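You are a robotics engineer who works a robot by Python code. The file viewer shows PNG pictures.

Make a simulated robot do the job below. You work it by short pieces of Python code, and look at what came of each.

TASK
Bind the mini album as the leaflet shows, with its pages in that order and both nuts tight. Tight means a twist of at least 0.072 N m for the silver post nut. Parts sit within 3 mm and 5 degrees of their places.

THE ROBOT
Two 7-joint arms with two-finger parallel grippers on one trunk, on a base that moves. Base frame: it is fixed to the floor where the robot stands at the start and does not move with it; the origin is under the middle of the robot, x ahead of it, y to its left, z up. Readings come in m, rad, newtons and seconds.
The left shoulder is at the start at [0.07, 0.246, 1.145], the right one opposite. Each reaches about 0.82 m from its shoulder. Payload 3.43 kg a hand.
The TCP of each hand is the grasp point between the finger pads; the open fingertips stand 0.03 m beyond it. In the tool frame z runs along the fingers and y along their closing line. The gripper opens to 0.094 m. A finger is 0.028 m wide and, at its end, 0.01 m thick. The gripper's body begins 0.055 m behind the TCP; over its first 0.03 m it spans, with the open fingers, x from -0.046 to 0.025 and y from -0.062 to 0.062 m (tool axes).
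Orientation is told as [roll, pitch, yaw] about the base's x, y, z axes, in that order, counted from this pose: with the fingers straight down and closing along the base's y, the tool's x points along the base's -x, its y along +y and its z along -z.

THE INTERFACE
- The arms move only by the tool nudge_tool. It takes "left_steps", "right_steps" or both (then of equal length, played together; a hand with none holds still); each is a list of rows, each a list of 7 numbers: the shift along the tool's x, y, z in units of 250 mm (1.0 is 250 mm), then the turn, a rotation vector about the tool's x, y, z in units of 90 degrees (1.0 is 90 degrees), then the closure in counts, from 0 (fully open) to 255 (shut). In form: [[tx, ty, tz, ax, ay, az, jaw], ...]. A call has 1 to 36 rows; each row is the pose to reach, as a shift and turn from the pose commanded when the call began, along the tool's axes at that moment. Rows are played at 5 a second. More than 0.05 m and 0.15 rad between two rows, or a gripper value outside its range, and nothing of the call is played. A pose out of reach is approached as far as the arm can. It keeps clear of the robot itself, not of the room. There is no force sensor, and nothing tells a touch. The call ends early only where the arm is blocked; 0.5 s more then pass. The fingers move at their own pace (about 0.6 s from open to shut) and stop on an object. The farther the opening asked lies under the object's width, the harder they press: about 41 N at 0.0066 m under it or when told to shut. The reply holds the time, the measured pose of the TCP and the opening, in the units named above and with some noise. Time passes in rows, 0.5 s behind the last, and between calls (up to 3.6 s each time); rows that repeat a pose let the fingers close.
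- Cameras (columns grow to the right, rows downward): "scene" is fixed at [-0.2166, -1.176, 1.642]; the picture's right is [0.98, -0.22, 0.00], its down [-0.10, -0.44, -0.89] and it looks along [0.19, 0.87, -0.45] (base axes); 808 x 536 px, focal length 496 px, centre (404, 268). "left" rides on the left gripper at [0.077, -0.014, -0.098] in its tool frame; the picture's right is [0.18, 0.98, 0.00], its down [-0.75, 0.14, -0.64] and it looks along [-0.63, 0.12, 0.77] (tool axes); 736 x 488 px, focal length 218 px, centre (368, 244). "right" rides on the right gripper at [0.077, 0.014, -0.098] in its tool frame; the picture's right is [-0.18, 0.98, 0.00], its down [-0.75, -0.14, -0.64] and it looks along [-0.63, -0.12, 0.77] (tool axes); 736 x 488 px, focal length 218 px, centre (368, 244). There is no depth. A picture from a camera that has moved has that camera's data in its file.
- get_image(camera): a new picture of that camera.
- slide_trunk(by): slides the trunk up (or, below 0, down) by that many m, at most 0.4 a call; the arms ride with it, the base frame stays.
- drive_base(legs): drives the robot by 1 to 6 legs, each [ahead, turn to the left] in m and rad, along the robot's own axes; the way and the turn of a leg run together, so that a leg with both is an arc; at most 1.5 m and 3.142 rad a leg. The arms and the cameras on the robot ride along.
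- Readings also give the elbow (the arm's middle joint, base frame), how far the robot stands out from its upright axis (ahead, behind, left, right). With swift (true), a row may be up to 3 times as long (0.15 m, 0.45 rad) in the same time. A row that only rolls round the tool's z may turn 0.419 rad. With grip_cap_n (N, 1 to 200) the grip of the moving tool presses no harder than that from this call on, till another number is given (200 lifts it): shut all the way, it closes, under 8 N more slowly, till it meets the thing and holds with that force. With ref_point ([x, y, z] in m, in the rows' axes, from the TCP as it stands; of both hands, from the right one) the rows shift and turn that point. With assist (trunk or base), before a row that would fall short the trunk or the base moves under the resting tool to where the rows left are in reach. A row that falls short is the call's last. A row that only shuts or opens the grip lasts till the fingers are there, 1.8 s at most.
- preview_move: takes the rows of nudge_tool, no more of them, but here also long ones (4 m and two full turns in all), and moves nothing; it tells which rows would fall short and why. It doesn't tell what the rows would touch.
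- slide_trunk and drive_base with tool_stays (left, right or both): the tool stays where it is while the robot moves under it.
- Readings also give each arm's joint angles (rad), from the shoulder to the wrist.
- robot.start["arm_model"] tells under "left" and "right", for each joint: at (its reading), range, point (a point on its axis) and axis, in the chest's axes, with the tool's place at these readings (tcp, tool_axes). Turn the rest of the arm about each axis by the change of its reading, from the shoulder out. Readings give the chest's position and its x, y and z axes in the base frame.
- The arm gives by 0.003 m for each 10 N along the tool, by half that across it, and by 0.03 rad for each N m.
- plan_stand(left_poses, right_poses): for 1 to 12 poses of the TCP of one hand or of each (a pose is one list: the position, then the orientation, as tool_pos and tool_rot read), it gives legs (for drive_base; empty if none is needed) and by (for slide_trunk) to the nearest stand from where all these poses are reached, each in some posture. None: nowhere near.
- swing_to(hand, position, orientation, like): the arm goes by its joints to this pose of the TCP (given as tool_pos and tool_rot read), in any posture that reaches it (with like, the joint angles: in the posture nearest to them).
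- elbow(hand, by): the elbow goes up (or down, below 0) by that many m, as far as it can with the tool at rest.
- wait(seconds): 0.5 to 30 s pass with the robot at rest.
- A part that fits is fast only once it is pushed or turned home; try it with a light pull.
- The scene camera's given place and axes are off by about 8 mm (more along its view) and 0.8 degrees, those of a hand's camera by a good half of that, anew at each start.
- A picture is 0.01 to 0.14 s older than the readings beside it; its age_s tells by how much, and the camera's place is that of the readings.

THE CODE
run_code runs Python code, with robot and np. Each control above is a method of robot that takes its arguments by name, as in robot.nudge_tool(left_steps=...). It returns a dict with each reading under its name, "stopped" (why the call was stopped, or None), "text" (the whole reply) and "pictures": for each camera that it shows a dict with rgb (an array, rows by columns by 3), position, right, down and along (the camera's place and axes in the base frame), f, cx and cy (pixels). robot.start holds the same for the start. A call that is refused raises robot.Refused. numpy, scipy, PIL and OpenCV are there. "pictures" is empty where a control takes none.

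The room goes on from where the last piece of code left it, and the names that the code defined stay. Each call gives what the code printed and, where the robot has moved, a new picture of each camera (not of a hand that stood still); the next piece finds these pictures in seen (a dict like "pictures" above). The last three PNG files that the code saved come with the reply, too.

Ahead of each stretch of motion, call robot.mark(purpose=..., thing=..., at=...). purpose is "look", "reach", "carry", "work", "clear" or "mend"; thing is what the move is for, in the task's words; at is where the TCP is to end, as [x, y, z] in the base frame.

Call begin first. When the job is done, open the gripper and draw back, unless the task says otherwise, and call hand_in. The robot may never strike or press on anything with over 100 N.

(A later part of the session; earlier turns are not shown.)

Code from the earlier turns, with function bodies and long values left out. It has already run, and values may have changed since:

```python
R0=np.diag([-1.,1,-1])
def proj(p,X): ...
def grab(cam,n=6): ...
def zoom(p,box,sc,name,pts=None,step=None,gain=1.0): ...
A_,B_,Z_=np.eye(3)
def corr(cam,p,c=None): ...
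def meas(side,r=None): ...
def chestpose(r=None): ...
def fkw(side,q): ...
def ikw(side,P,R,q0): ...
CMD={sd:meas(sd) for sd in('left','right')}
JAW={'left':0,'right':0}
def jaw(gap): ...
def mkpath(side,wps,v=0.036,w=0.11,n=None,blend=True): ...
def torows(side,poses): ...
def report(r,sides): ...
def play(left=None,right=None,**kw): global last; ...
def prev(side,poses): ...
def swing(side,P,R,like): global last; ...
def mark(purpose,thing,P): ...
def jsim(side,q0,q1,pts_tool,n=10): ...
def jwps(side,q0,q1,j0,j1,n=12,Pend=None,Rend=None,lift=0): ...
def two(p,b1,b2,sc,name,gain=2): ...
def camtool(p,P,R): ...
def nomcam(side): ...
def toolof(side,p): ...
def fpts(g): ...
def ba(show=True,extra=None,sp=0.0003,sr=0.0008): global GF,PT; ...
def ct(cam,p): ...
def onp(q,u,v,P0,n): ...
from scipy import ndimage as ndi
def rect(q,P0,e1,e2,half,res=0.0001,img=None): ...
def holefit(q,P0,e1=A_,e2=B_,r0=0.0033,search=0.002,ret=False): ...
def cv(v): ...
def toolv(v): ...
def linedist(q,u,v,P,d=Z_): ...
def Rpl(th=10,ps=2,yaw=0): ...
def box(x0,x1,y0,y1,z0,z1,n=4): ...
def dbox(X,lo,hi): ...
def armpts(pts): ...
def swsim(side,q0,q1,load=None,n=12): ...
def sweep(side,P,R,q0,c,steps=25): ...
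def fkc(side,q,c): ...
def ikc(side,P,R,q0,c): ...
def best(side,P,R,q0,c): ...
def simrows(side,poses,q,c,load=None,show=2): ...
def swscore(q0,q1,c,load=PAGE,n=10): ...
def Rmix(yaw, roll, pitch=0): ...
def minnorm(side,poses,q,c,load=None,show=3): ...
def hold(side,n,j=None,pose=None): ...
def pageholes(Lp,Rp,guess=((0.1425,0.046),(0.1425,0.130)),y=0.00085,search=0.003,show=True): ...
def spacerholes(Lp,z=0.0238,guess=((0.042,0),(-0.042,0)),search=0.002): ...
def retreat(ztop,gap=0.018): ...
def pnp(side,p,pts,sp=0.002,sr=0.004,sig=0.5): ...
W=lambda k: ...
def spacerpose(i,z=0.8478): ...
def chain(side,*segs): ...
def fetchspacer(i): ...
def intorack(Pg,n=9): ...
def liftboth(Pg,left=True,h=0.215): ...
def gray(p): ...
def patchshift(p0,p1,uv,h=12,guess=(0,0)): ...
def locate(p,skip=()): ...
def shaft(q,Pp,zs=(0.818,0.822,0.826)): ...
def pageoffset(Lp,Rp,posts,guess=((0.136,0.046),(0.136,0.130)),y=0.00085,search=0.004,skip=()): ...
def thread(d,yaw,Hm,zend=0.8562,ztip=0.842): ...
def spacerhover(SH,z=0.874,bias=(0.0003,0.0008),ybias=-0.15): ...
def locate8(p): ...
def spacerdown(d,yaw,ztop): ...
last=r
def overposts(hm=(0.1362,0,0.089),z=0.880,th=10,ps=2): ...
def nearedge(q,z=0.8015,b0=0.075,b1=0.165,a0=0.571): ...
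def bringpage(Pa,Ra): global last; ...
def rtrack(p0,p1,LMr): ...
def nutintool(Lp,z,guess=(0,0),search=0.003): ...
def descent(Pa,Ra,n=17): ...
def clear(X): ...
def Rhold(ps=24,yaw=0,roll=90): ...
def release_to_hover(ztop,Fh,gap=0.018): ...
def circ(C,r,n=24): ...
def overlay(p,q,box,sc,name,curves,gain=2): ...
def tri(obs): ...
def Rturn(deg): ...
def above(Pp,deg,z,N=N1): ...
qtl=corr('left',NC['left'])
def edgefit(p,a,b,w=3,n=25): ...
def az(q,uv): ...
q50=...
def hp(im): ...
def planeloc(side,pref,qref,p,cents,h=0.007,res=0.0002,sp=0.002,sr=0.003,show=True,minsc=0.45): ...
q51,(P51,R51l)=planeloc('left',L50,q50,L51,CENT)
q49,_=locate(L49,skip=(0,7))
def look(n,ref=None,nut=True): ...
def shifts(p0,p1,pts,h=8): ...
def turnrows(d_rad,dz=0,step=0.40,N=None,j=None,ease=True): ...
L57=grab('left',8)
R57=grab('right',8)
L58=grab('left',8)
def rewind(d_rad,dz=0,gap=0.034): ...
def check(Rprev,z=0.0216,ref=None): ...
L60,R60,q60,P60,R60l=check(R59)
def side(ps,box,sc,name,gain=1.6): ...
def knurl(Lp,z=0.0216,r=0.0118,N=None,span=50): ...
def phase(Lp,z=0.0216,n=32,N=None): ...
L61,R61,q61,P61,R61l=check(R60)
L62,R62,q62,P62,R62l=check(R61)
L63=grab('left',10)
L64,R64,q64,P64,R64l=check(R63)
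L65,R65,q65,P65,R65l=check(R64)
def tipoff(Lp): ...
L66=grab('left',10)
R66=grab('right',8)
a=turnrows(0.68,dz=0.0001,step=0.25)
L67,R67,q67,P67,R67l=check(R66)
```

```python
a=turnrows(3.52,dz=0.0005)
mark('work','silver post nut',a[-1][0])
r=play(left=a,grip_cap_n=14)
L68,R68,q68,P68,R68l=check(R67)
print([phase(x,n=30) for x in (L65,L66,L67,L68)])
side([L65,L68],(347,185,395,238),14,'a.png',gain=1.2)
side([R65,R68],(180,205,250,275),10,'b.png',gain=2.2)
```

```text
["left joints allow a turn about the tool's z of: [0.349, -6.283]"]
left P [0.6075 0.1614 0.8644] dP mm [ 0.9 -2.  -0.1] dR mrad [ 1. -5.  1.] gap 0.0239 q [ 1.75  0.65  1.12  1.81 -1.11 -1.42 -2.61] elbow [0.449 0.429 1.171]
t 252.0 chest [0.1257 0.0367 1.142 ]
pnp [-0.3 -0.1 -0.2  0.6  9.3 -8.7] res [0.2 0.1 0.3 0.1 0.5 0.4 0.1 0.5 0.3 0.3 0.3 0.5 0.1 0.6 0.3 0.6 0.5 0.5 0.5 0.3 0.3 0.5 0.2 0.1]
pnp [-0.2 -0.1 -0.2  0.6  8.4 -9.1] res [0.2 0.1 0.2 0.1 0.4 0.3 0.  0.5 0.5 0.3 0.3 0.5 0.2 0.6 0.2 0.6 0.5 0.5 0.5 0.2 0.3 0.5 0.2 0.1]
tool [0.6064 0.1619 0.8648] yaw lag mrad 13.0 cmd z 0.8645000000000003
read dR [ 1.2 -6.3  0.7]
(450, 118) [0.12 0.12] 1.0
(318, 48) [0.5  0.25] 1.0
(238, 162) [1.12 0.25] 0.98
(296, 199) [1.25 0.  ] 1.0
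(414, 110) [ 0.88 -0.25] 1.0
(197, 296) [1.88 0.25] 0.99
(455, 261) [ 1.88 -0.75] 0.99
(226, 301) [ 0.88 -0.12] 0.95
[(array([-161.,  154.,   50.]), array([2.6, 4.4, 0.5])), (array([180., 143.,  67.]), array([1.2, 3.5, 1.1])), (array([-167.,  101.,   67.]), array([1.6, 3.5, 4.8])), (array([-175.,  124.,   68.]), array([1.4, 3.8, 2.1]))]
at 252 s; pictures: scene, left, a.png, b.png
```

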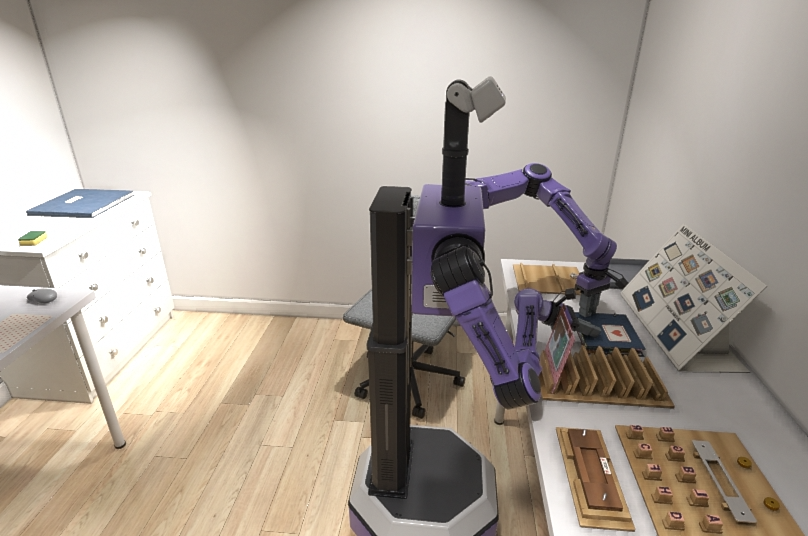

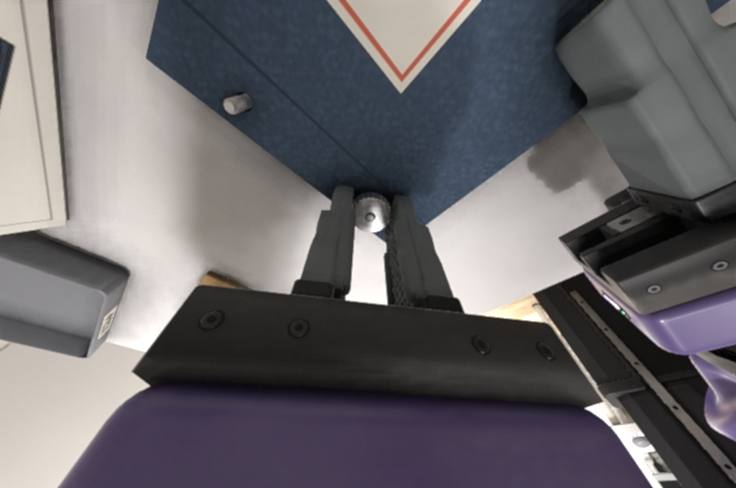

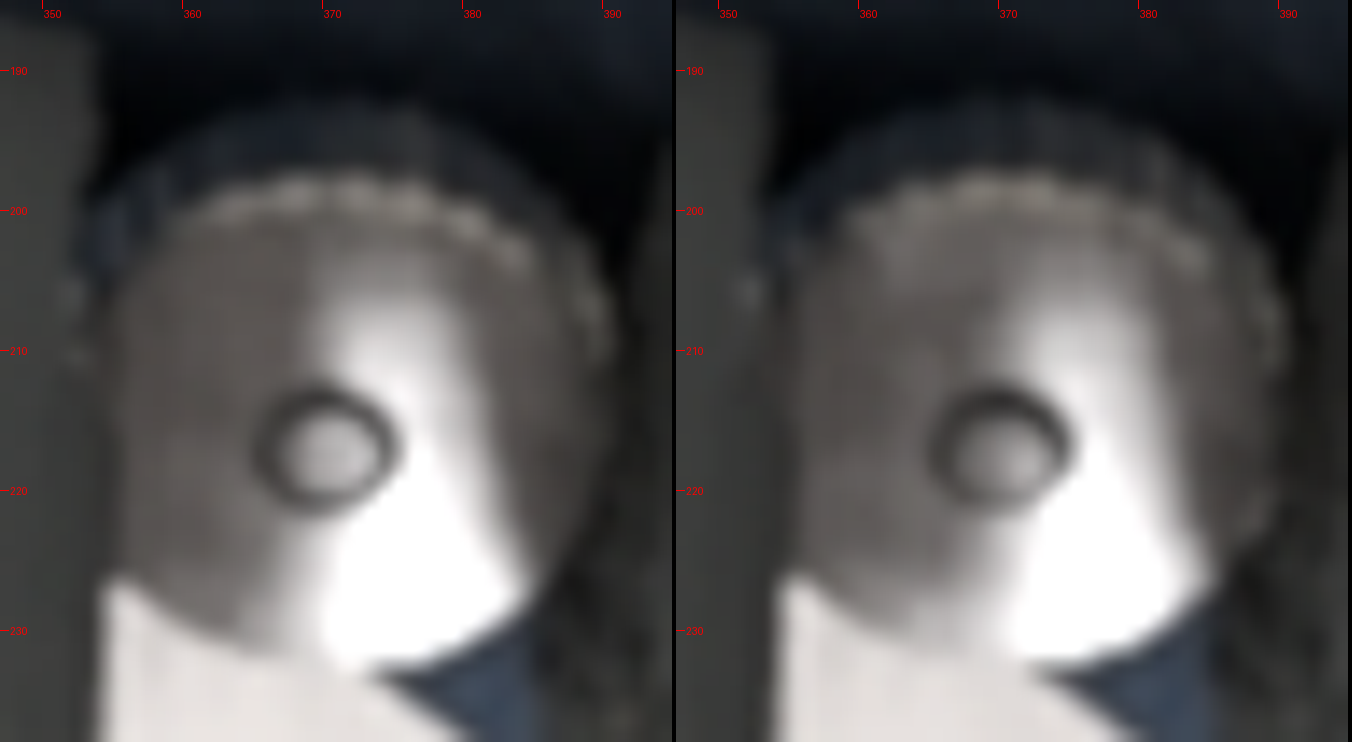

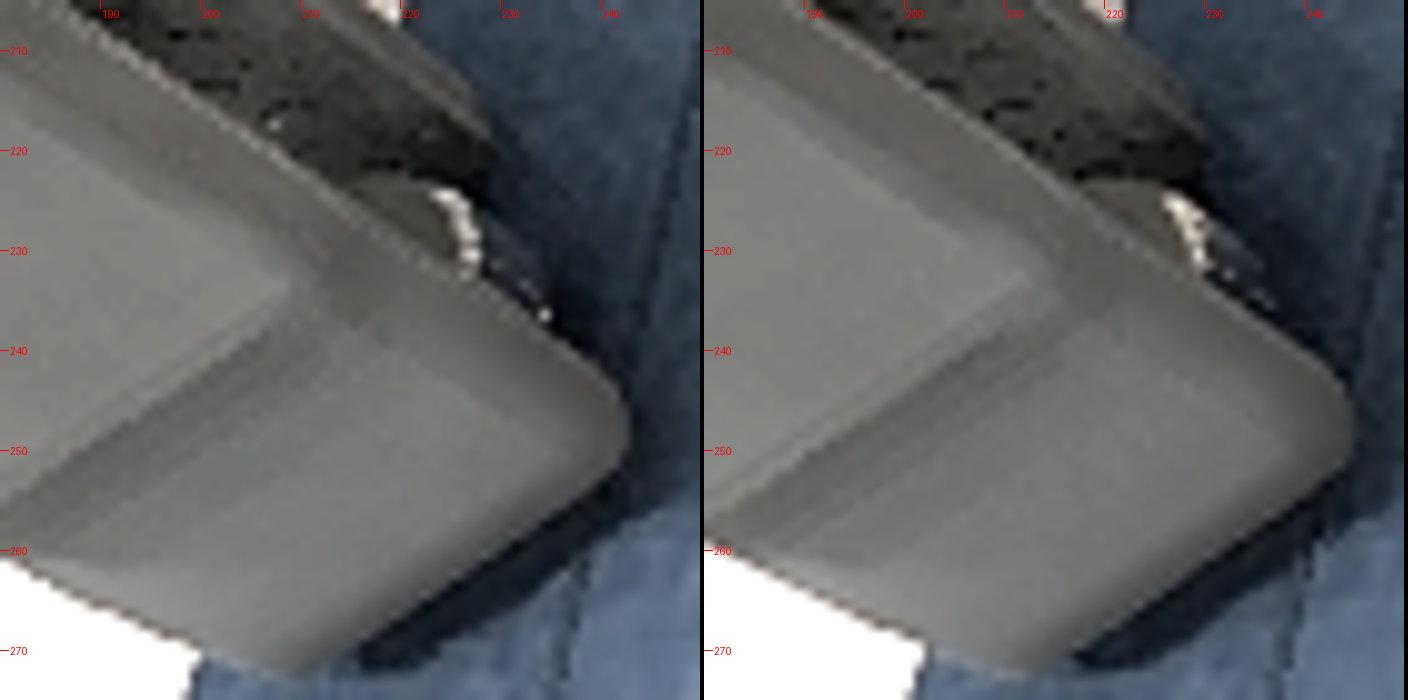

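```python
a=rewind(6.2)
mark('work','silver post nut',a[-1][0])
r=play(left=a,grip_cap_n=14)
L69=grab('left',10);R69=grab('right',8)
a=turnrows(np.radians(117.1-57),dz=0.0002)
mark('work','silver post nut',a[-1][0])
r=play(left=a,grip_cap_n=14)
L70,R70,q70,P70,R70l=check(R69)
print([phase(x,n=30) for x in (L68,L69,L70)])
side([L69,L70],(347,185,395,238),14,'a.png',gain=1.3)
zoom(R70,(185,205,255,275),15,'b.png',gain=2.5)
```

```text
["left joints allow a turn about the tool's z of: [6.283, -0.698]"]
left P [0.6075 0.1624 0.8629] dP mm [ 0.7 -1.1 -1.6] dR mrad [-1.  0.  4.] gap 0.0242 q [ 2.37 -0.17  0.2   1.81  0.12 -0.64  2.53] elbow [0.418 0.223 1.324]
t 257.3 chest [0.126  0.036  1.1407]
["left joints allow a turn about the tool's z of: [5.585, -1.745]"]
left P [0.6076 0.1632 0.863 ] dP mm [ 0.4 -0.5 -1.3] dR mrad [-1. -7. -2.] gap 0.0243 q [ 2.32  0.02  0.33  1.82 -0.3  -0.67  1.8 ] elbow [0.431 0.272 1.314]
t 258.8 chest [0.1267 0.036  1.141 ]
pnp [-0.7 -1.  -0.4 -2.4  6.3  1.1] res [0.1 0.2 0.3 0.1 0.1 0.2 0.1 4.2 4.2 0.1 0.2 0.1 0.2 0.1 0.1 0.2 0.2 0.1 0.2 0.2 0.4 0.3 0.3 0.2 0.3 0.5 0.1 0.2 0.1 1.3]
pnp [-0.7 -0.9 -0.5 -2.1  6.3  0.8] res [0.1 0.2 0.2 0.1 0.1 0.2 0.1 4.3 4.3 0.1 0.2 3.1 0.1 0.2 0.1 0.1 0.2 0.2 0.1 0.1 0.1 0.5 0.3 0.3 0.1 0.3 0.5 0.1 0.2 0.1 1.3]
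tool [0.6072 0.1623 0.8637] yaw lag mrad 0.4 cmd z 0.8643000000000003
read dR [ 0.4 -7.5 -3. ]
(450, 118) [0.12 0.38] 1.0
(318, 48) [-0.12  0.25] 1.0
(238, 162) [-0.12  0.  ] 0.99
(296, 199) [-0.38  0.25] 0.99
(414, 110) [0.12 0.25] 1.0
(197, 296) [-0.38  0.  ] 0.99
(455, 261) [-0.5   0.88] 0.99
(226, 301) [-0.38  0.12] 0.97
[(array([-175.,  124.,   68.]), array([1.4, 3.8, 2.1])), (array([ -58., -116., -161.]), array([1.5, 4.5, 4.2])), (array([-35., -41.,  73.]), array([2.1, 1.4, 1.2]))]
at 259 s; pictures: scene, left, a.png, b.png
```

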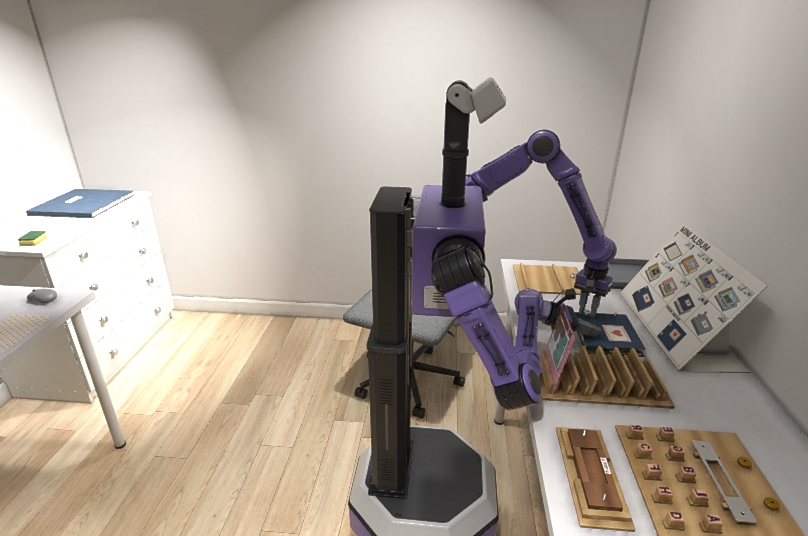

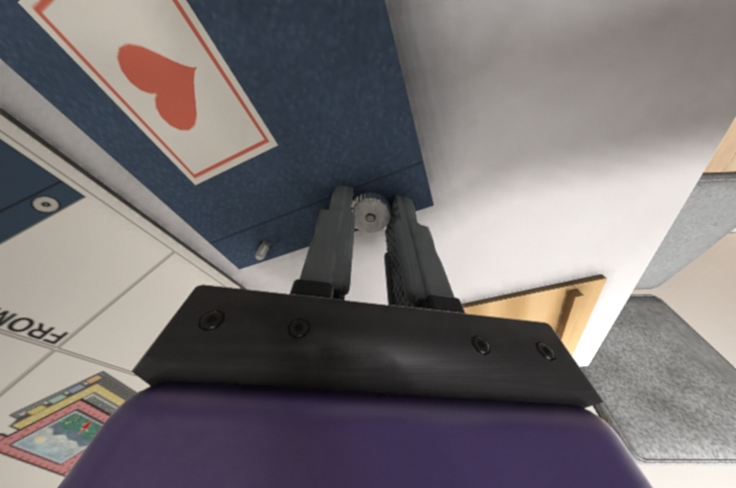

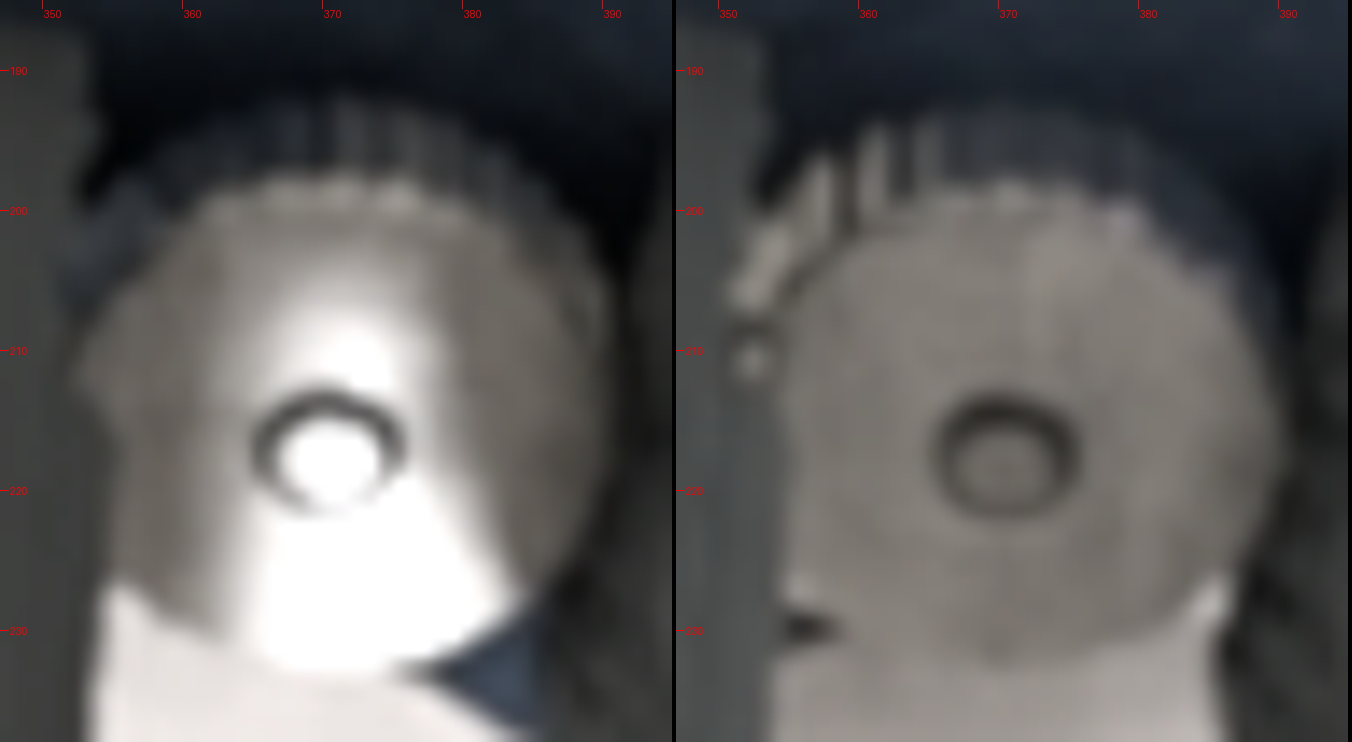

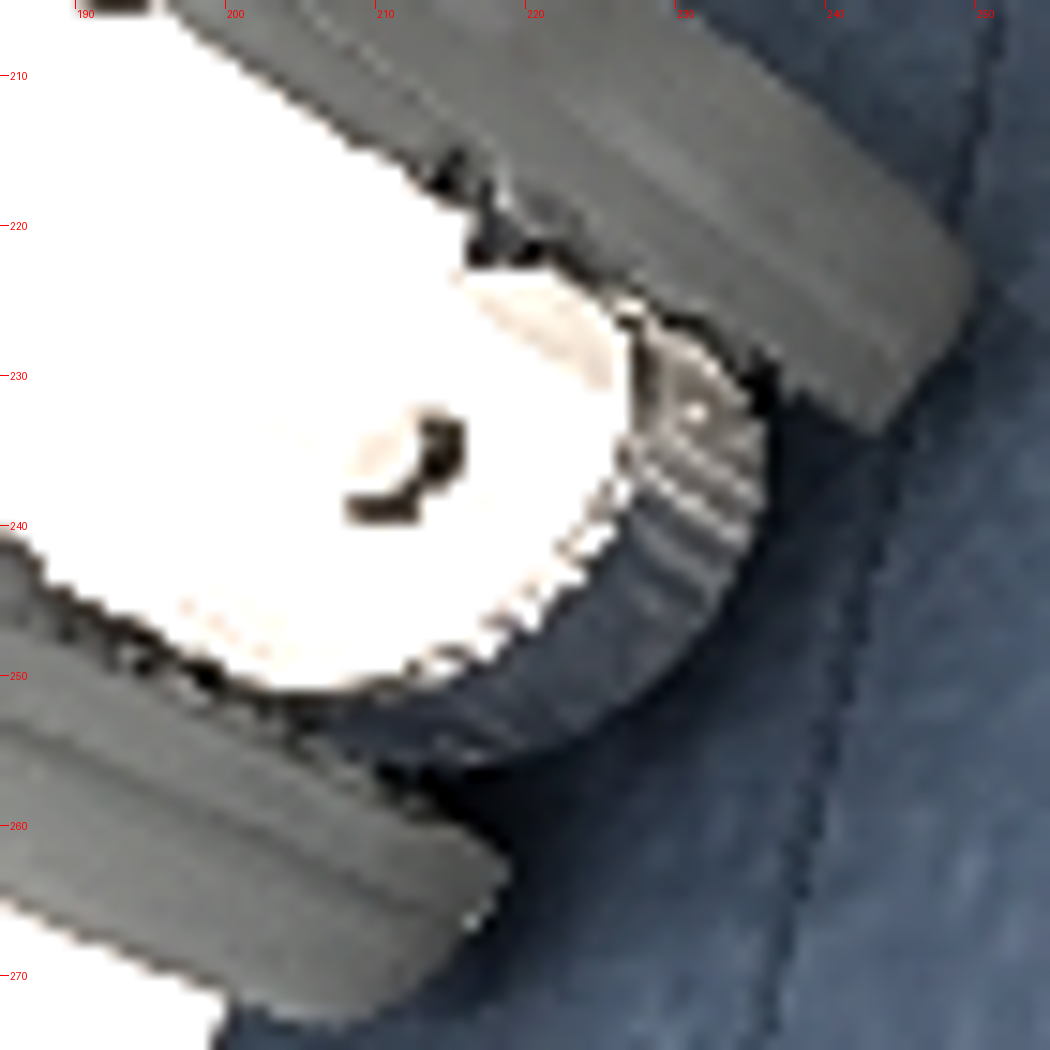

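```python
a=turnrows(6.2-np.radians(117.1-57),dz=0.0007)
mark('work','silver post nut',a[-1][0])
r=play(left=a,grip_cap_n=14)
L71,R71,q71,P71,R71l=check(R70)
print([phase(x,n=30) for x in (L69,L70,L71)])
side([L68,L71],(347,185,395,238),14,'a.png',gain=1.2)
side([R68,R71],(180,205,250,275),10,'b.png',gain=2.2)
```

```text
["left joints allow a turn about the tool's z of: [0.349, -6.283]"]
left P [0.6077 0.1621 0.8634] dP mm [ 1.  -1.3 -0.2] dR mrad [ 0. -4.  4.] gap 0.0244 q [ 1.75  0.66  1.13  1.82 -1.1  -1.44 -2.61] elbow [0.448 0.431 1.168]
t 262.1 chest [0.1259 0.0366 1.1364]
pnp [  0.7   0.1   1.3   0.3  11.2 -10.4] res [0.2 0.1 0.3 0.1 0.1 0.5 0.1 0.6 1.2 0.3 0.  0.6 0.3 0.4 0.4 0.6 0.6 0.6 0.2 0.2 0.3 0.4 0.2 0.1]
pnp [  0.8   0.1   1.3   0.4  10.7 -10.8] res [0.2 0.2 0.2 0.1 0.1 0.4 0.1 0.5 0.9 0.3 0.1 0.6 0.3 0.4 0.3 0.6 0.5 0.5 0.3 0.2 0.4 0.4 0.2 0.2]
tool [0.6057 0.1631 0.8634] yaw lag mrad 15.9 cmd z 0.8636000000000003
read dR [ 0.6 -5.1  0.8]
(450, 118) [0.12 0.  ] 1.0
(318, 48) [ 0.38 -0.12] 1.0
(238, 162) [ 1.25 -1.  ] 0.98
(296, 199) [ 1.   -0.88] 1.0
(414, 110) [ 1.38 -0.12] 1.0
(197, 296) [ 0.62 -1.62] 0.99
(455, 261) [ 0.62 -0.12] 1.0
(226, 301) [ 0.62 -1.  ] 0.91
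[(array([ -58., -116., -161.]), array([1.5, 4.5, 4.2])), (array([-35., -41.,  73.]), array([2.1, 1.4, 1.2])), (array([163., 153., 118.]), array([0.8, 4.5, 3.4]))]
at 262 s; pictures: scene, left, a.png, b.png
```

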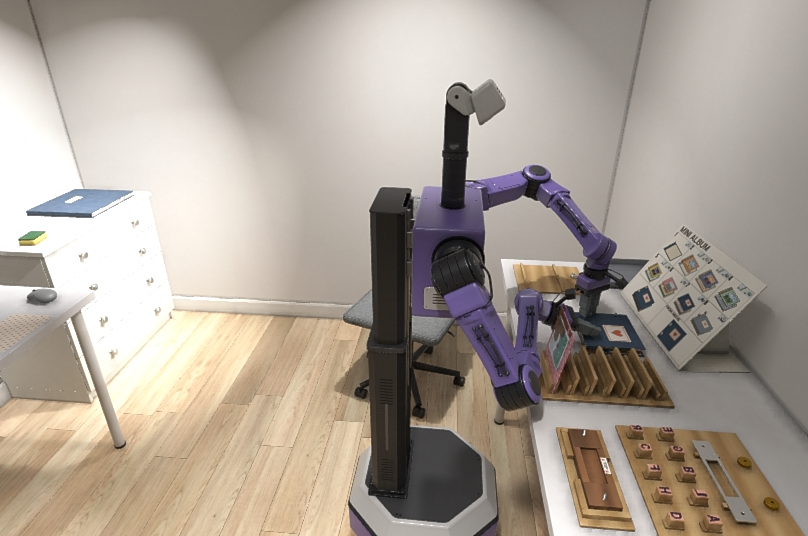

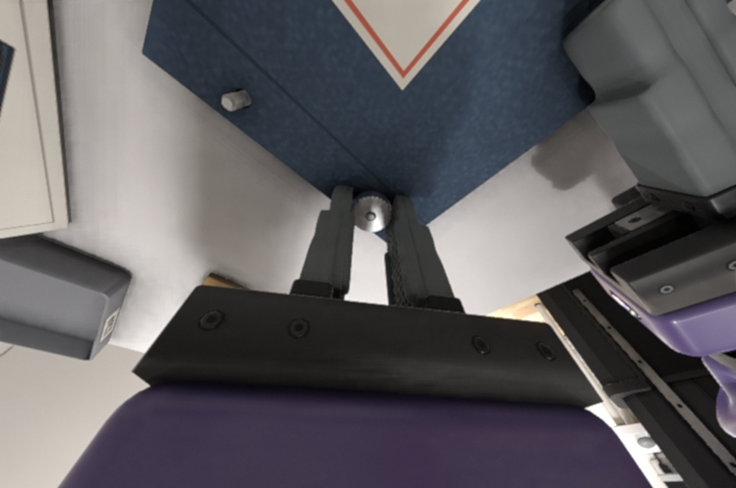

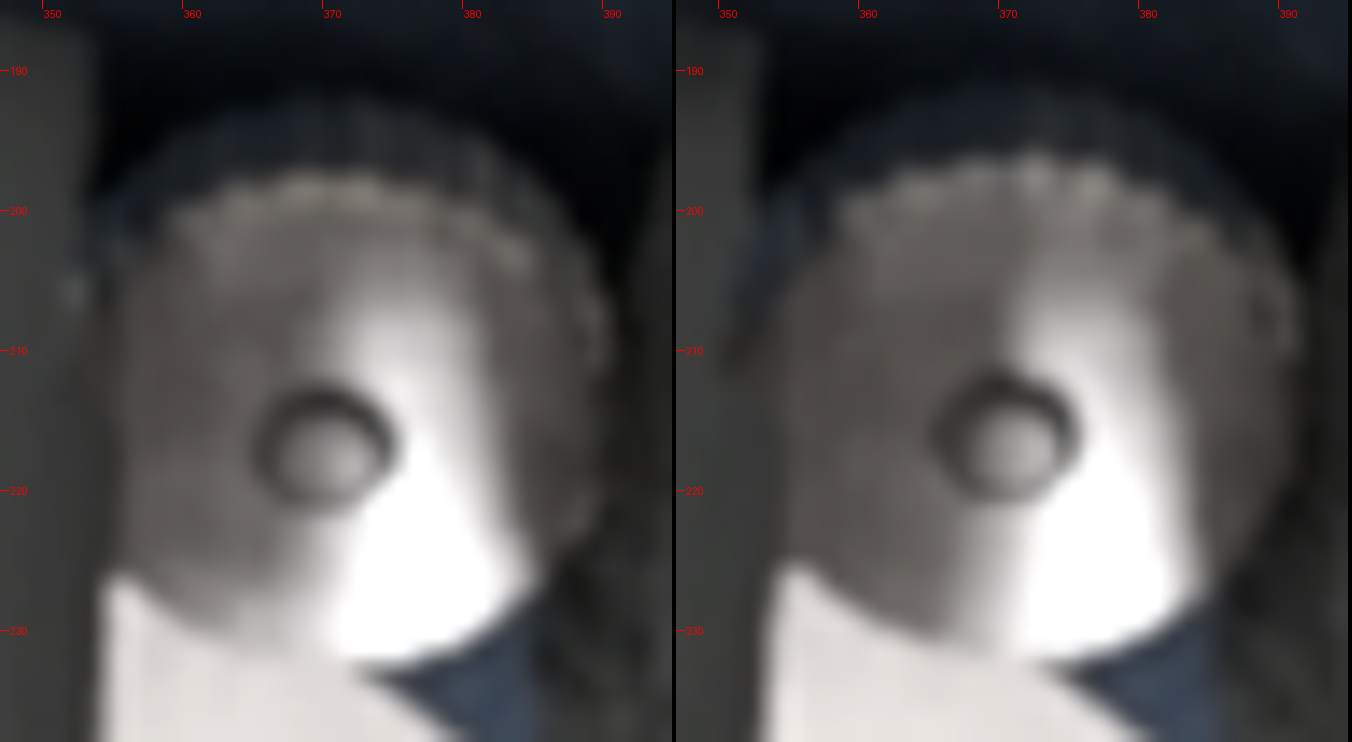

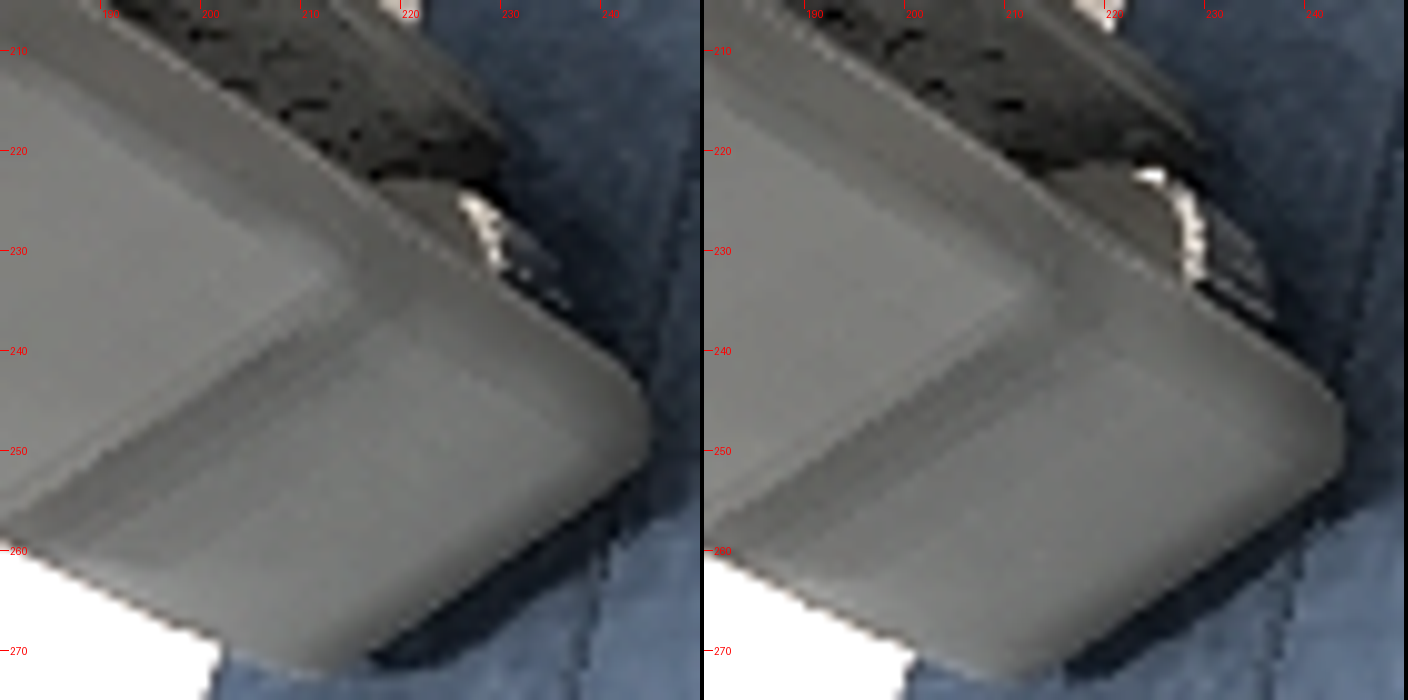

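```python
N71=nutintool(L71,0.0216,guess=(0.0012,0))
a=turnrows(0.105,step=0.06,ease=False)
mark('work','silver post nut',a[-1][0])
r=play(left=a,grip_cap_n=14)
L72,R72,q72,P72,R72l=check(R71)
print([phase(x,n=30,N=N71) for x in (L71,L72)])
side([L71,L72],(347,185,395,238),14,'a.png',gain=1.8)
side([R71,R72],(205,212,245,250),17,'b.png',gain=2.2)
```

```text
nut hole in tool [ 0.0012 -0.0003  0.0216] D 6.54 rms 0.11 [370.621  216.5215]
["left joints allow a turn about the tool's z of: [0.349, -6.283]"]
left P [0.6074 0.1623 0.8634] dP mm [ 0.6 -1.1 -0.2] dR mrad [ 5. -3.  2.] gap 0.0242 q [ 1.74  0.66  1.14  1.82 -1.1  -1.45 -2.71] elbow [0.448 0.434 1.164]
t 262.9 chest [0.126  0.0366 1.1365]
pnp [-0.6  1.4  0.5 -0.3 14.8 -9.4] res [0.1 0.2 0.4 0.1 0.2 0.6 0.1 0.2 5.5 0.4 0.2 0.6 0.2 0.2 0.3 0.4 0.7 0.7 0.7 0.3 0.2 0.3 0.4 0.1 0.2]
pnp [ -0.2   1.4   0.5  -0.1  12.5 -10.5] res [0.2 0.2 0.3 0.1 0.3 0.4 0.  0.4 0.3 0.3 0.4 0.2 0.2 0.3 0.3 0.7 0.7 0.7 0.4 0.2 0.3 0.4 0.2 0.2]
tool [0.6057 0.1635 0.8633] yaw lag mrad 17.6 cmd z 0.8636000000000003
read dR [ 1.8 -3.8  1.5]
(450, 118) [0.   0.12] 1.0
(318, 48) [-0.12  0.12] 1.0
(238, 162) [-0.12  0.38] 0.99
(296, 199) [0.  0.5] 1.0
(414, 110) [0.   0.12] 1.0
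(197, 296) [0.   0.88] 1.0
(455, 261) [0.62 0.38] 1.0
(226, 301) [-0.12  0.38] 0.96
[(array([-177.,  146.,   64.]), array([2. , 5.3, 2.2])), (array([ 35., -45., -91.]), array([0.6, 4.3, 3.9]))]
at 263 s; pictures: scene, left, a.png, b.png
```

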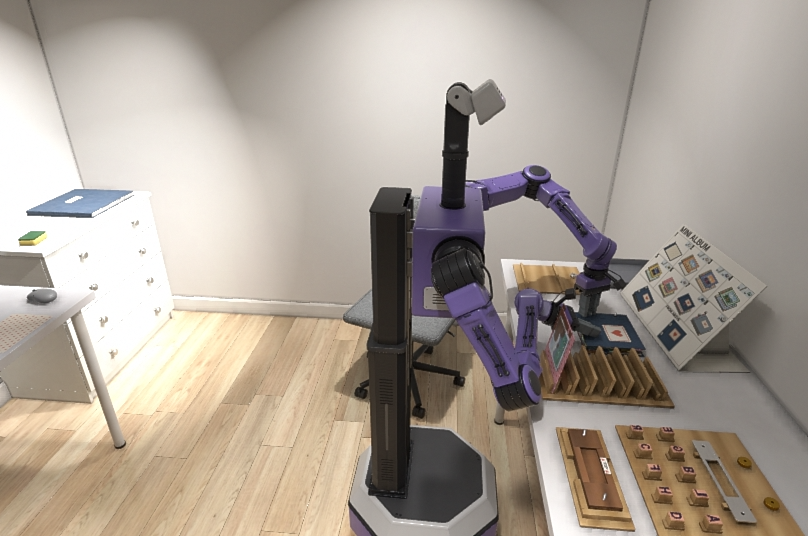

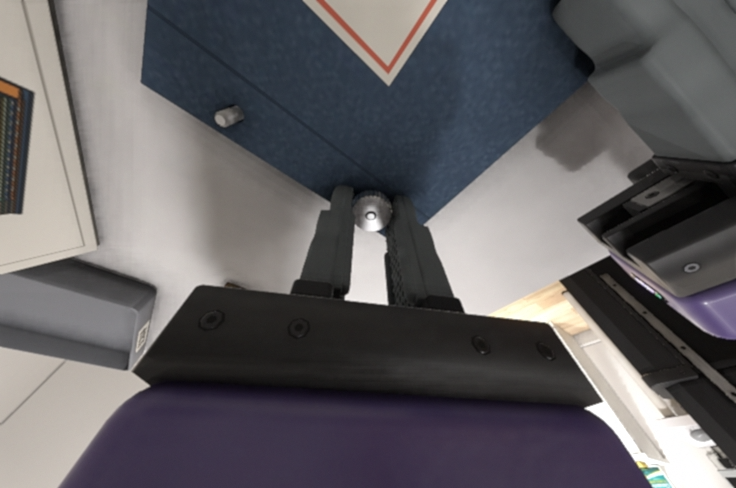

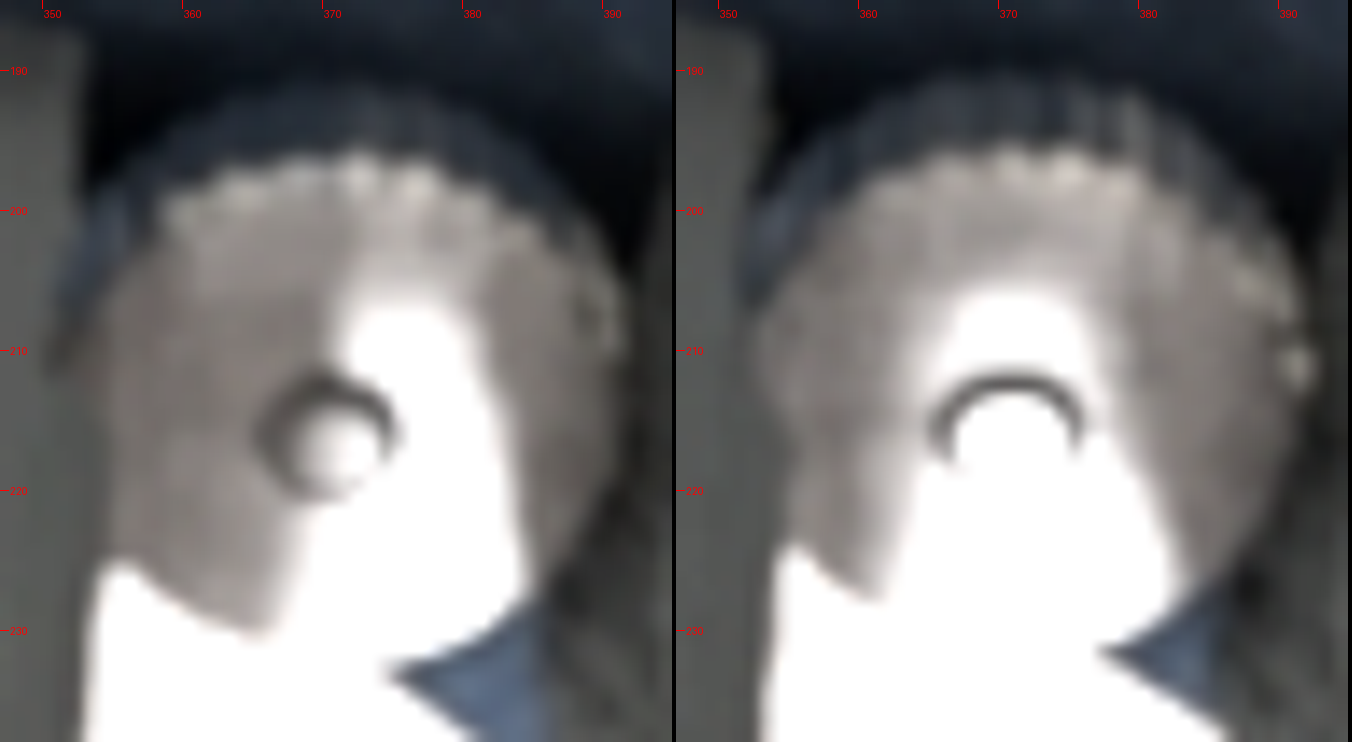

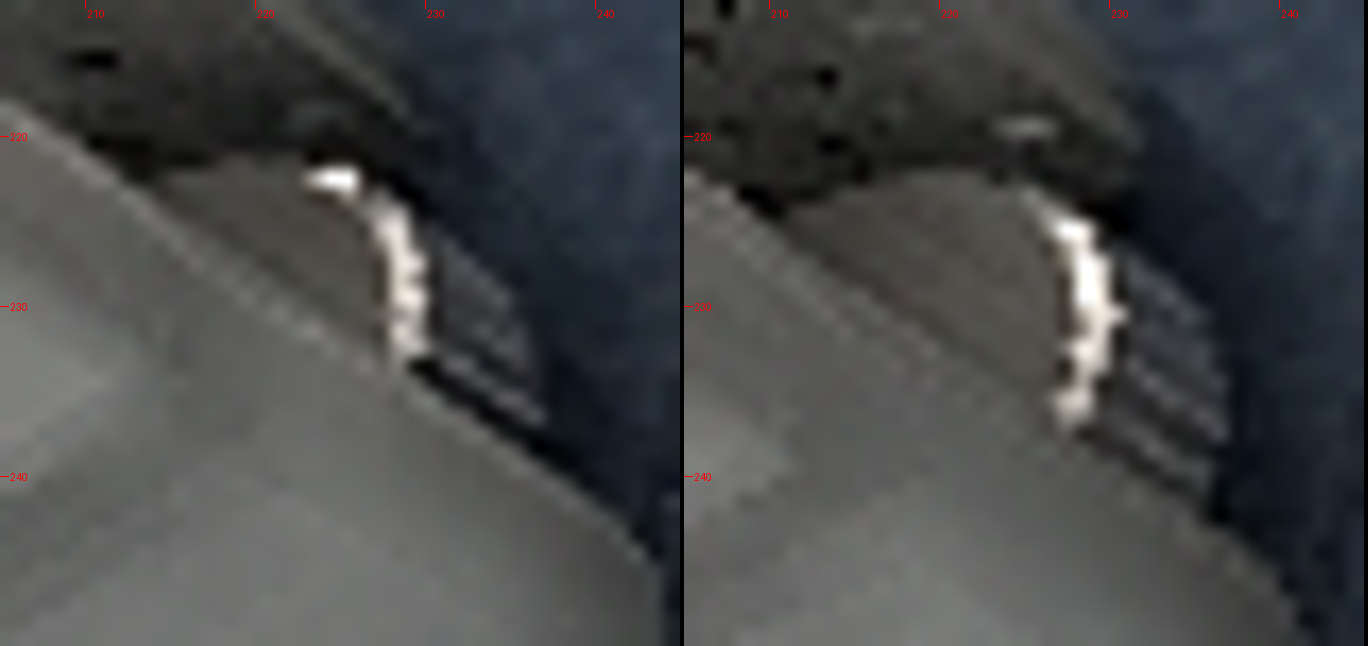

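```python
def curdeg():
    R=CMD['left'][1]@R0.T;return np.degrees(np.arctan2(R[1,0],R[0,0]))
def spinpath(wps,d0,d1,n,j=None,j1=None,lead=0.0):
    """positions through wps, with the turn about the vertical spread evenly over the rows"""
    R=CMD['left'][1];ps=mkpath('left',[(w,R,None) for w in wps],n=n)
    tt=np.arange(1,n+1)/n;e=0.12
    ss=np.where(tt<e,tt**2/(2*e*(1-e)),np.where(tt>1-e,1-(1-tt)**2/(2*e*(1-e)),(tt-e/2)/(1-e)))
    j=JAW['left'] if j is None else j;j1=j if j1 is None else j1
    return [(p[0],Rturn(d0+(d1-d0)*s_),j+(j1-j)*s_) for p,s_ in zip(ps,ss)]
d0=curdeg()-360;print(d0)
T2=onp(q49,627.6,203.0,[0,0,0.8205],Z_);print(T2,onp(q51,124.3,293.3,[0,0,0.8205],Z_))
print('peg',tri([(q49,(649,205)),(q50,(130.5,277.5)),(q51,(113,294.6))]))
P,R=CMD['left'];Ph=np.array([0.6298,0.455,0.862])
a=hold('left',1,jaw(0.035));sv=(CMD['left'],JAW['left']);JAW['left']=jaw(0.035)
up=mkpath('left',[(P+[0,0,0.016],Rturn(d0+8),None)],n=3);CMD['left']=up[-1][:2]
b=spinpath([P+[0.002,0.02,0.03],[0.627,0.41,0.89],Ph],d0+8,-90,21,j1=jaw(0.036))
CMD['left'],JAW['left']=sv
rows=a+up+b
minnorm('left',rows,np.array(last['left_joint angles']),chestpose()[0],show=4)
prev('left',rows)
```

```text
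-244.16820163521697
[0.6294 0.4551 0.8205] [0.6284 0.4567 0.8205]
peg (array([0.6308, 0.4857, 0.8129]), [[0.6, 1.1], [-0.2, 0.0], [1.4, -0.3]])
0 [0.607 0.163 0.864] [ 1.74  0.67  1.14  1.82 -1.1  -1.45 -2.72] e0.000 hand [0.128 0.123 0.036] load None arm [0.216 0.208] el [0.45 0.44 1.17]
4 [0.607 0.165 0.881] [ 1.8   0.67  1.12  1.83 -1.05 -1.46 -2.55] e0.000 hand [0.141 0.132 0.053] load None arm [0.223 0.225] el [0.44 0.44 1.18]
8 [0.611 0.212 0.893] [ 1.89  0.78  1.04  1.87 -1.01 -1.45 -2.17] e0.000 hand [0.21  0.136 0.065] load None arm [0.265 0.237] el [0.42 0.46 1.19]
12 [0.617 0.284 0.892] [ 1.97  0.94  0.93  1.87 -1.01 -1.44 -1.8 ] e0.000 hand [0.284 0.128 0.064] load None arm [0.327 0.236] el [0.38 0.5  1.19]
16 [0.623 0.356 0.891] [ 2.04  1.07  0.84  1.81 -1.   -1.45 -1.44] e0.000 hand [0.341 0.124 0.063] load None arm [0.393 0.235] el [0.35 0.52 1.19]
20 [0.628 0.426 0.88 ] [ 2.08  1.16  0.75  1.7  -1.   -1.43 -1.09] e0.000 hand [0.416 0.153 0.052] load None arm [0.457 0.224] el [0.33 0.54 1.18]
24 [0.63  0.455 0.862] [ 2.07  1.17  0.71  1.63 -1.   -1.37 -0.82] e0.000 hand [0.459 1.    0.034] load None arm [0.482 0.206] el [0.33 0.54 1.18]
every row is in reach
at 263 s; pictures: scene
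```

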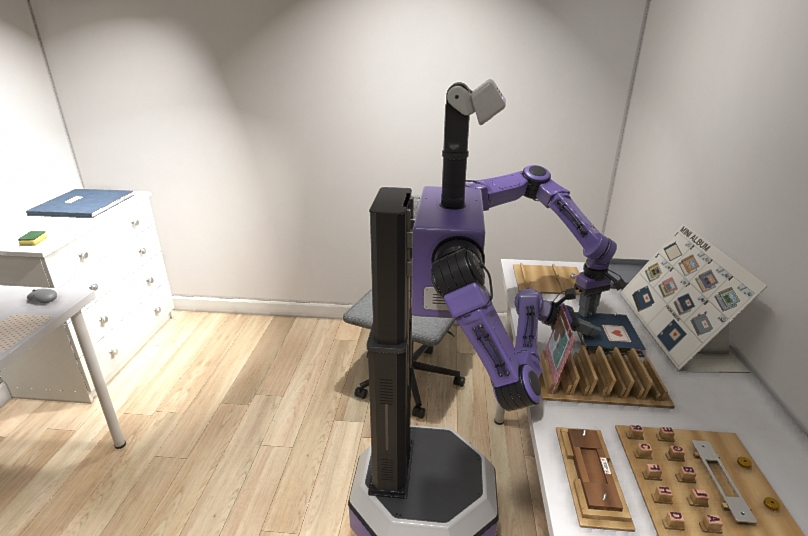

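```python
mark('reach','second silver post nut',Ph)
r=play(left=rows)
L73=grab('left',8);R73=grab('right',8)
Pl,Rl=toolof('left',L73)
zoom(L73,(320,150,420,250),9,'a.png',gain=1.2)
zoom(R73,(180,140,290,310),6,'b.png',gain=1.9)
q=dict(qtl);q['rgb']=L73['rgb']
zt=Pl[2]-0.8205;print(Pl,zt)
C,r_,e=holefit(q,np.array([0,0,zt]),r0=0.0031,search=0.005);print('nut in tool',C,r_,e,proj(q,C),'table',Pl+Rl@C)
```

```text
["left joints allow a turn about the tool's z of: [2.269, -5.236]"]
left P [0.6299 0.4526 0.8612] dP mm [ 0.1 -2.4 -0.8] dR mrad [-1. -4.  5.] gap 0.0349 q [ 2.08  1.16  0.69  1.64 -1.   -1.36 -0.82] elbow [0.333 0.538 1.179]
t 268.6 chest [0.1256 0.0364 1.1364]
[0.6301 0.4548 0.8617] 0.04118809110845911
nut in tool [0.0023 0.0006 0.0412] 0.0031196825232820925 0.0001253520090118772 [371.8571 199.2211] table [0.6308 0.4572 0.8205]
at 269 s; pictures: scene, left, a.png, b.png
```

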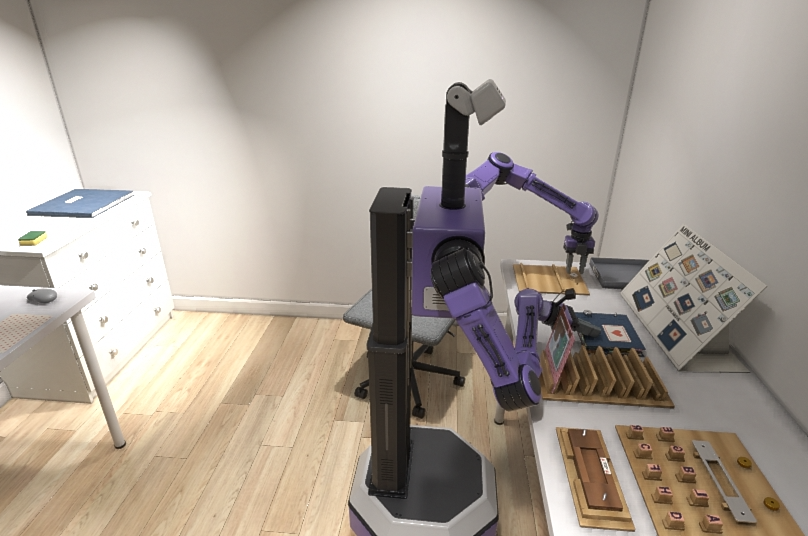

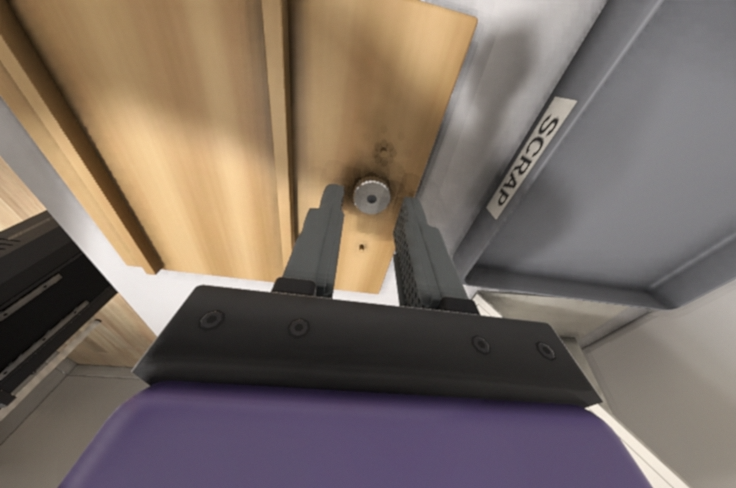

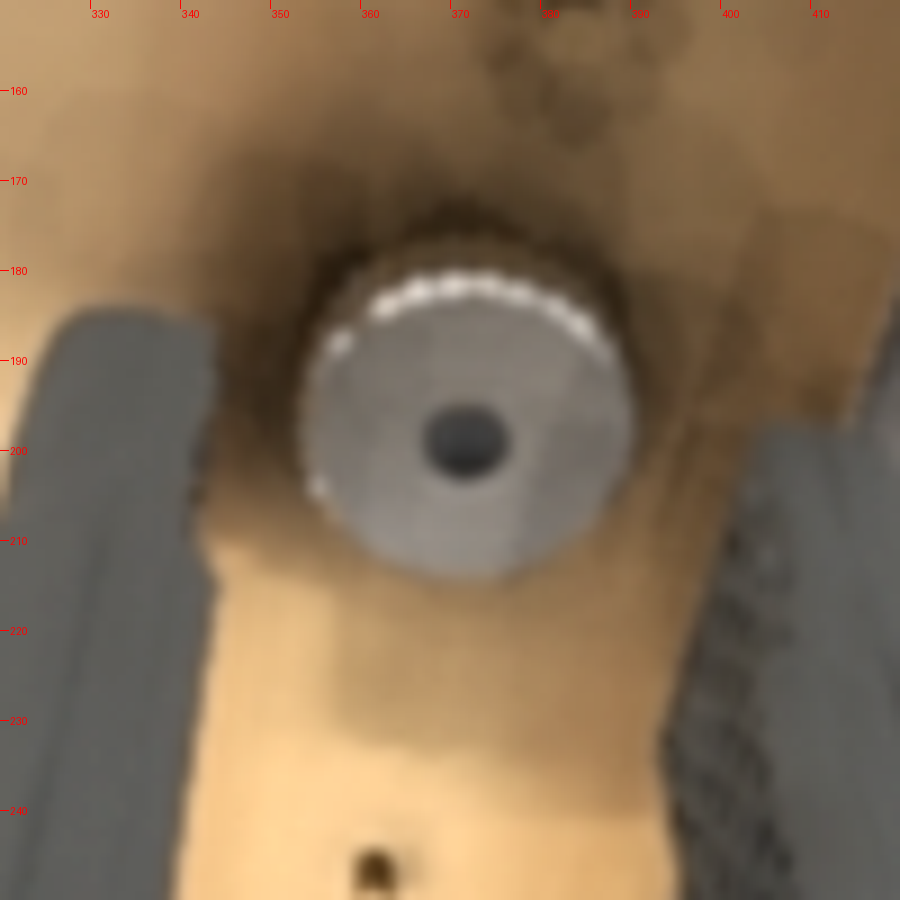

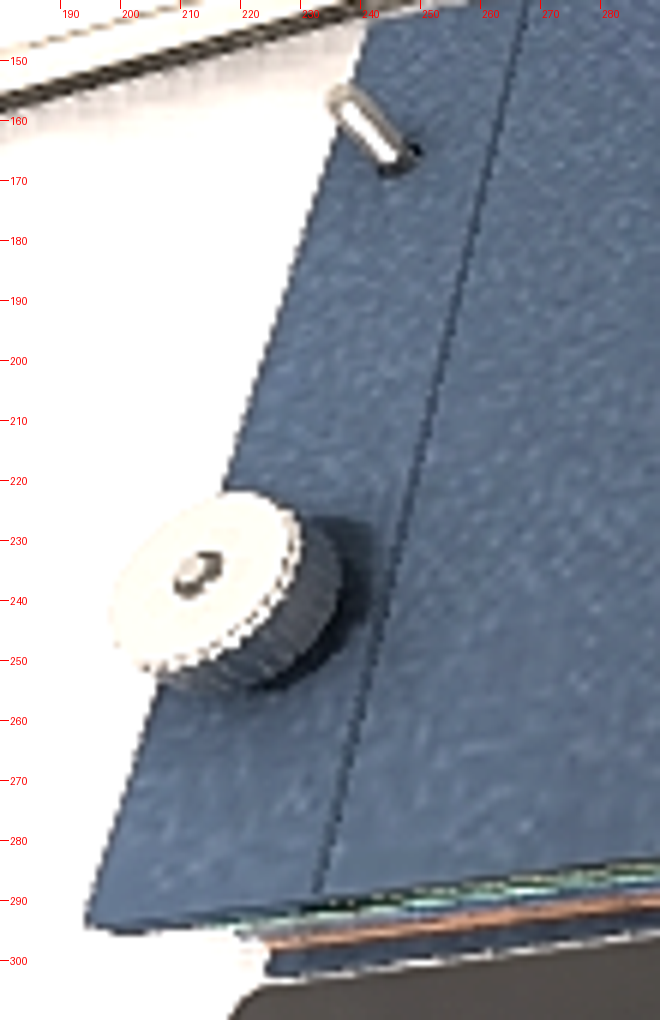

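```python
P,R=CMD['left'];Pg=np.array([P[0]+0.0005,P[1]+0.0016,0.8432])
mark('reach','second silver post nut',Pg)
rows=chain('left',([(Pg+[0,0,0.009],R,None),(Pg,R,None)],5),('hold',1,None),('hold',1,255))
r=play(left=rows,grip_cap_n=14)
L74=grab('left',8)
Pl,Rl=toolof('left',L74);print(Pl,Pl[2]-0.8205)
N2=nutintool(L74,0.022,guess=(0.0005,0))
zoom(L74,(340,175,405,245),14,'a.png',gain=1.4)
```

```text
["left joints allow a turn about the tool's z of: [2.094, -5.236]"]
left P [0.629  0.4558 0.8433] dP mm [-1.3 -0.8  0.1] dR mrad [-1. -6.  3.] gap 0.0238 q [ 2.01  1.16  0.71  1.62 -1.03 -1.31 -0.83] elbow [0.335 0.536 1.173]
t 271.3 chest [0.1256 0.0363 1.1367]
[0.6298 0.458  0.8413] 0.02082477727186316
nut hole in tool [ 0.0003 -0.0002  0.022 ] D 6.04 rms 0.11 [370.3594 217.3441]
at 271 s; pictures: scene, left, a.png
```

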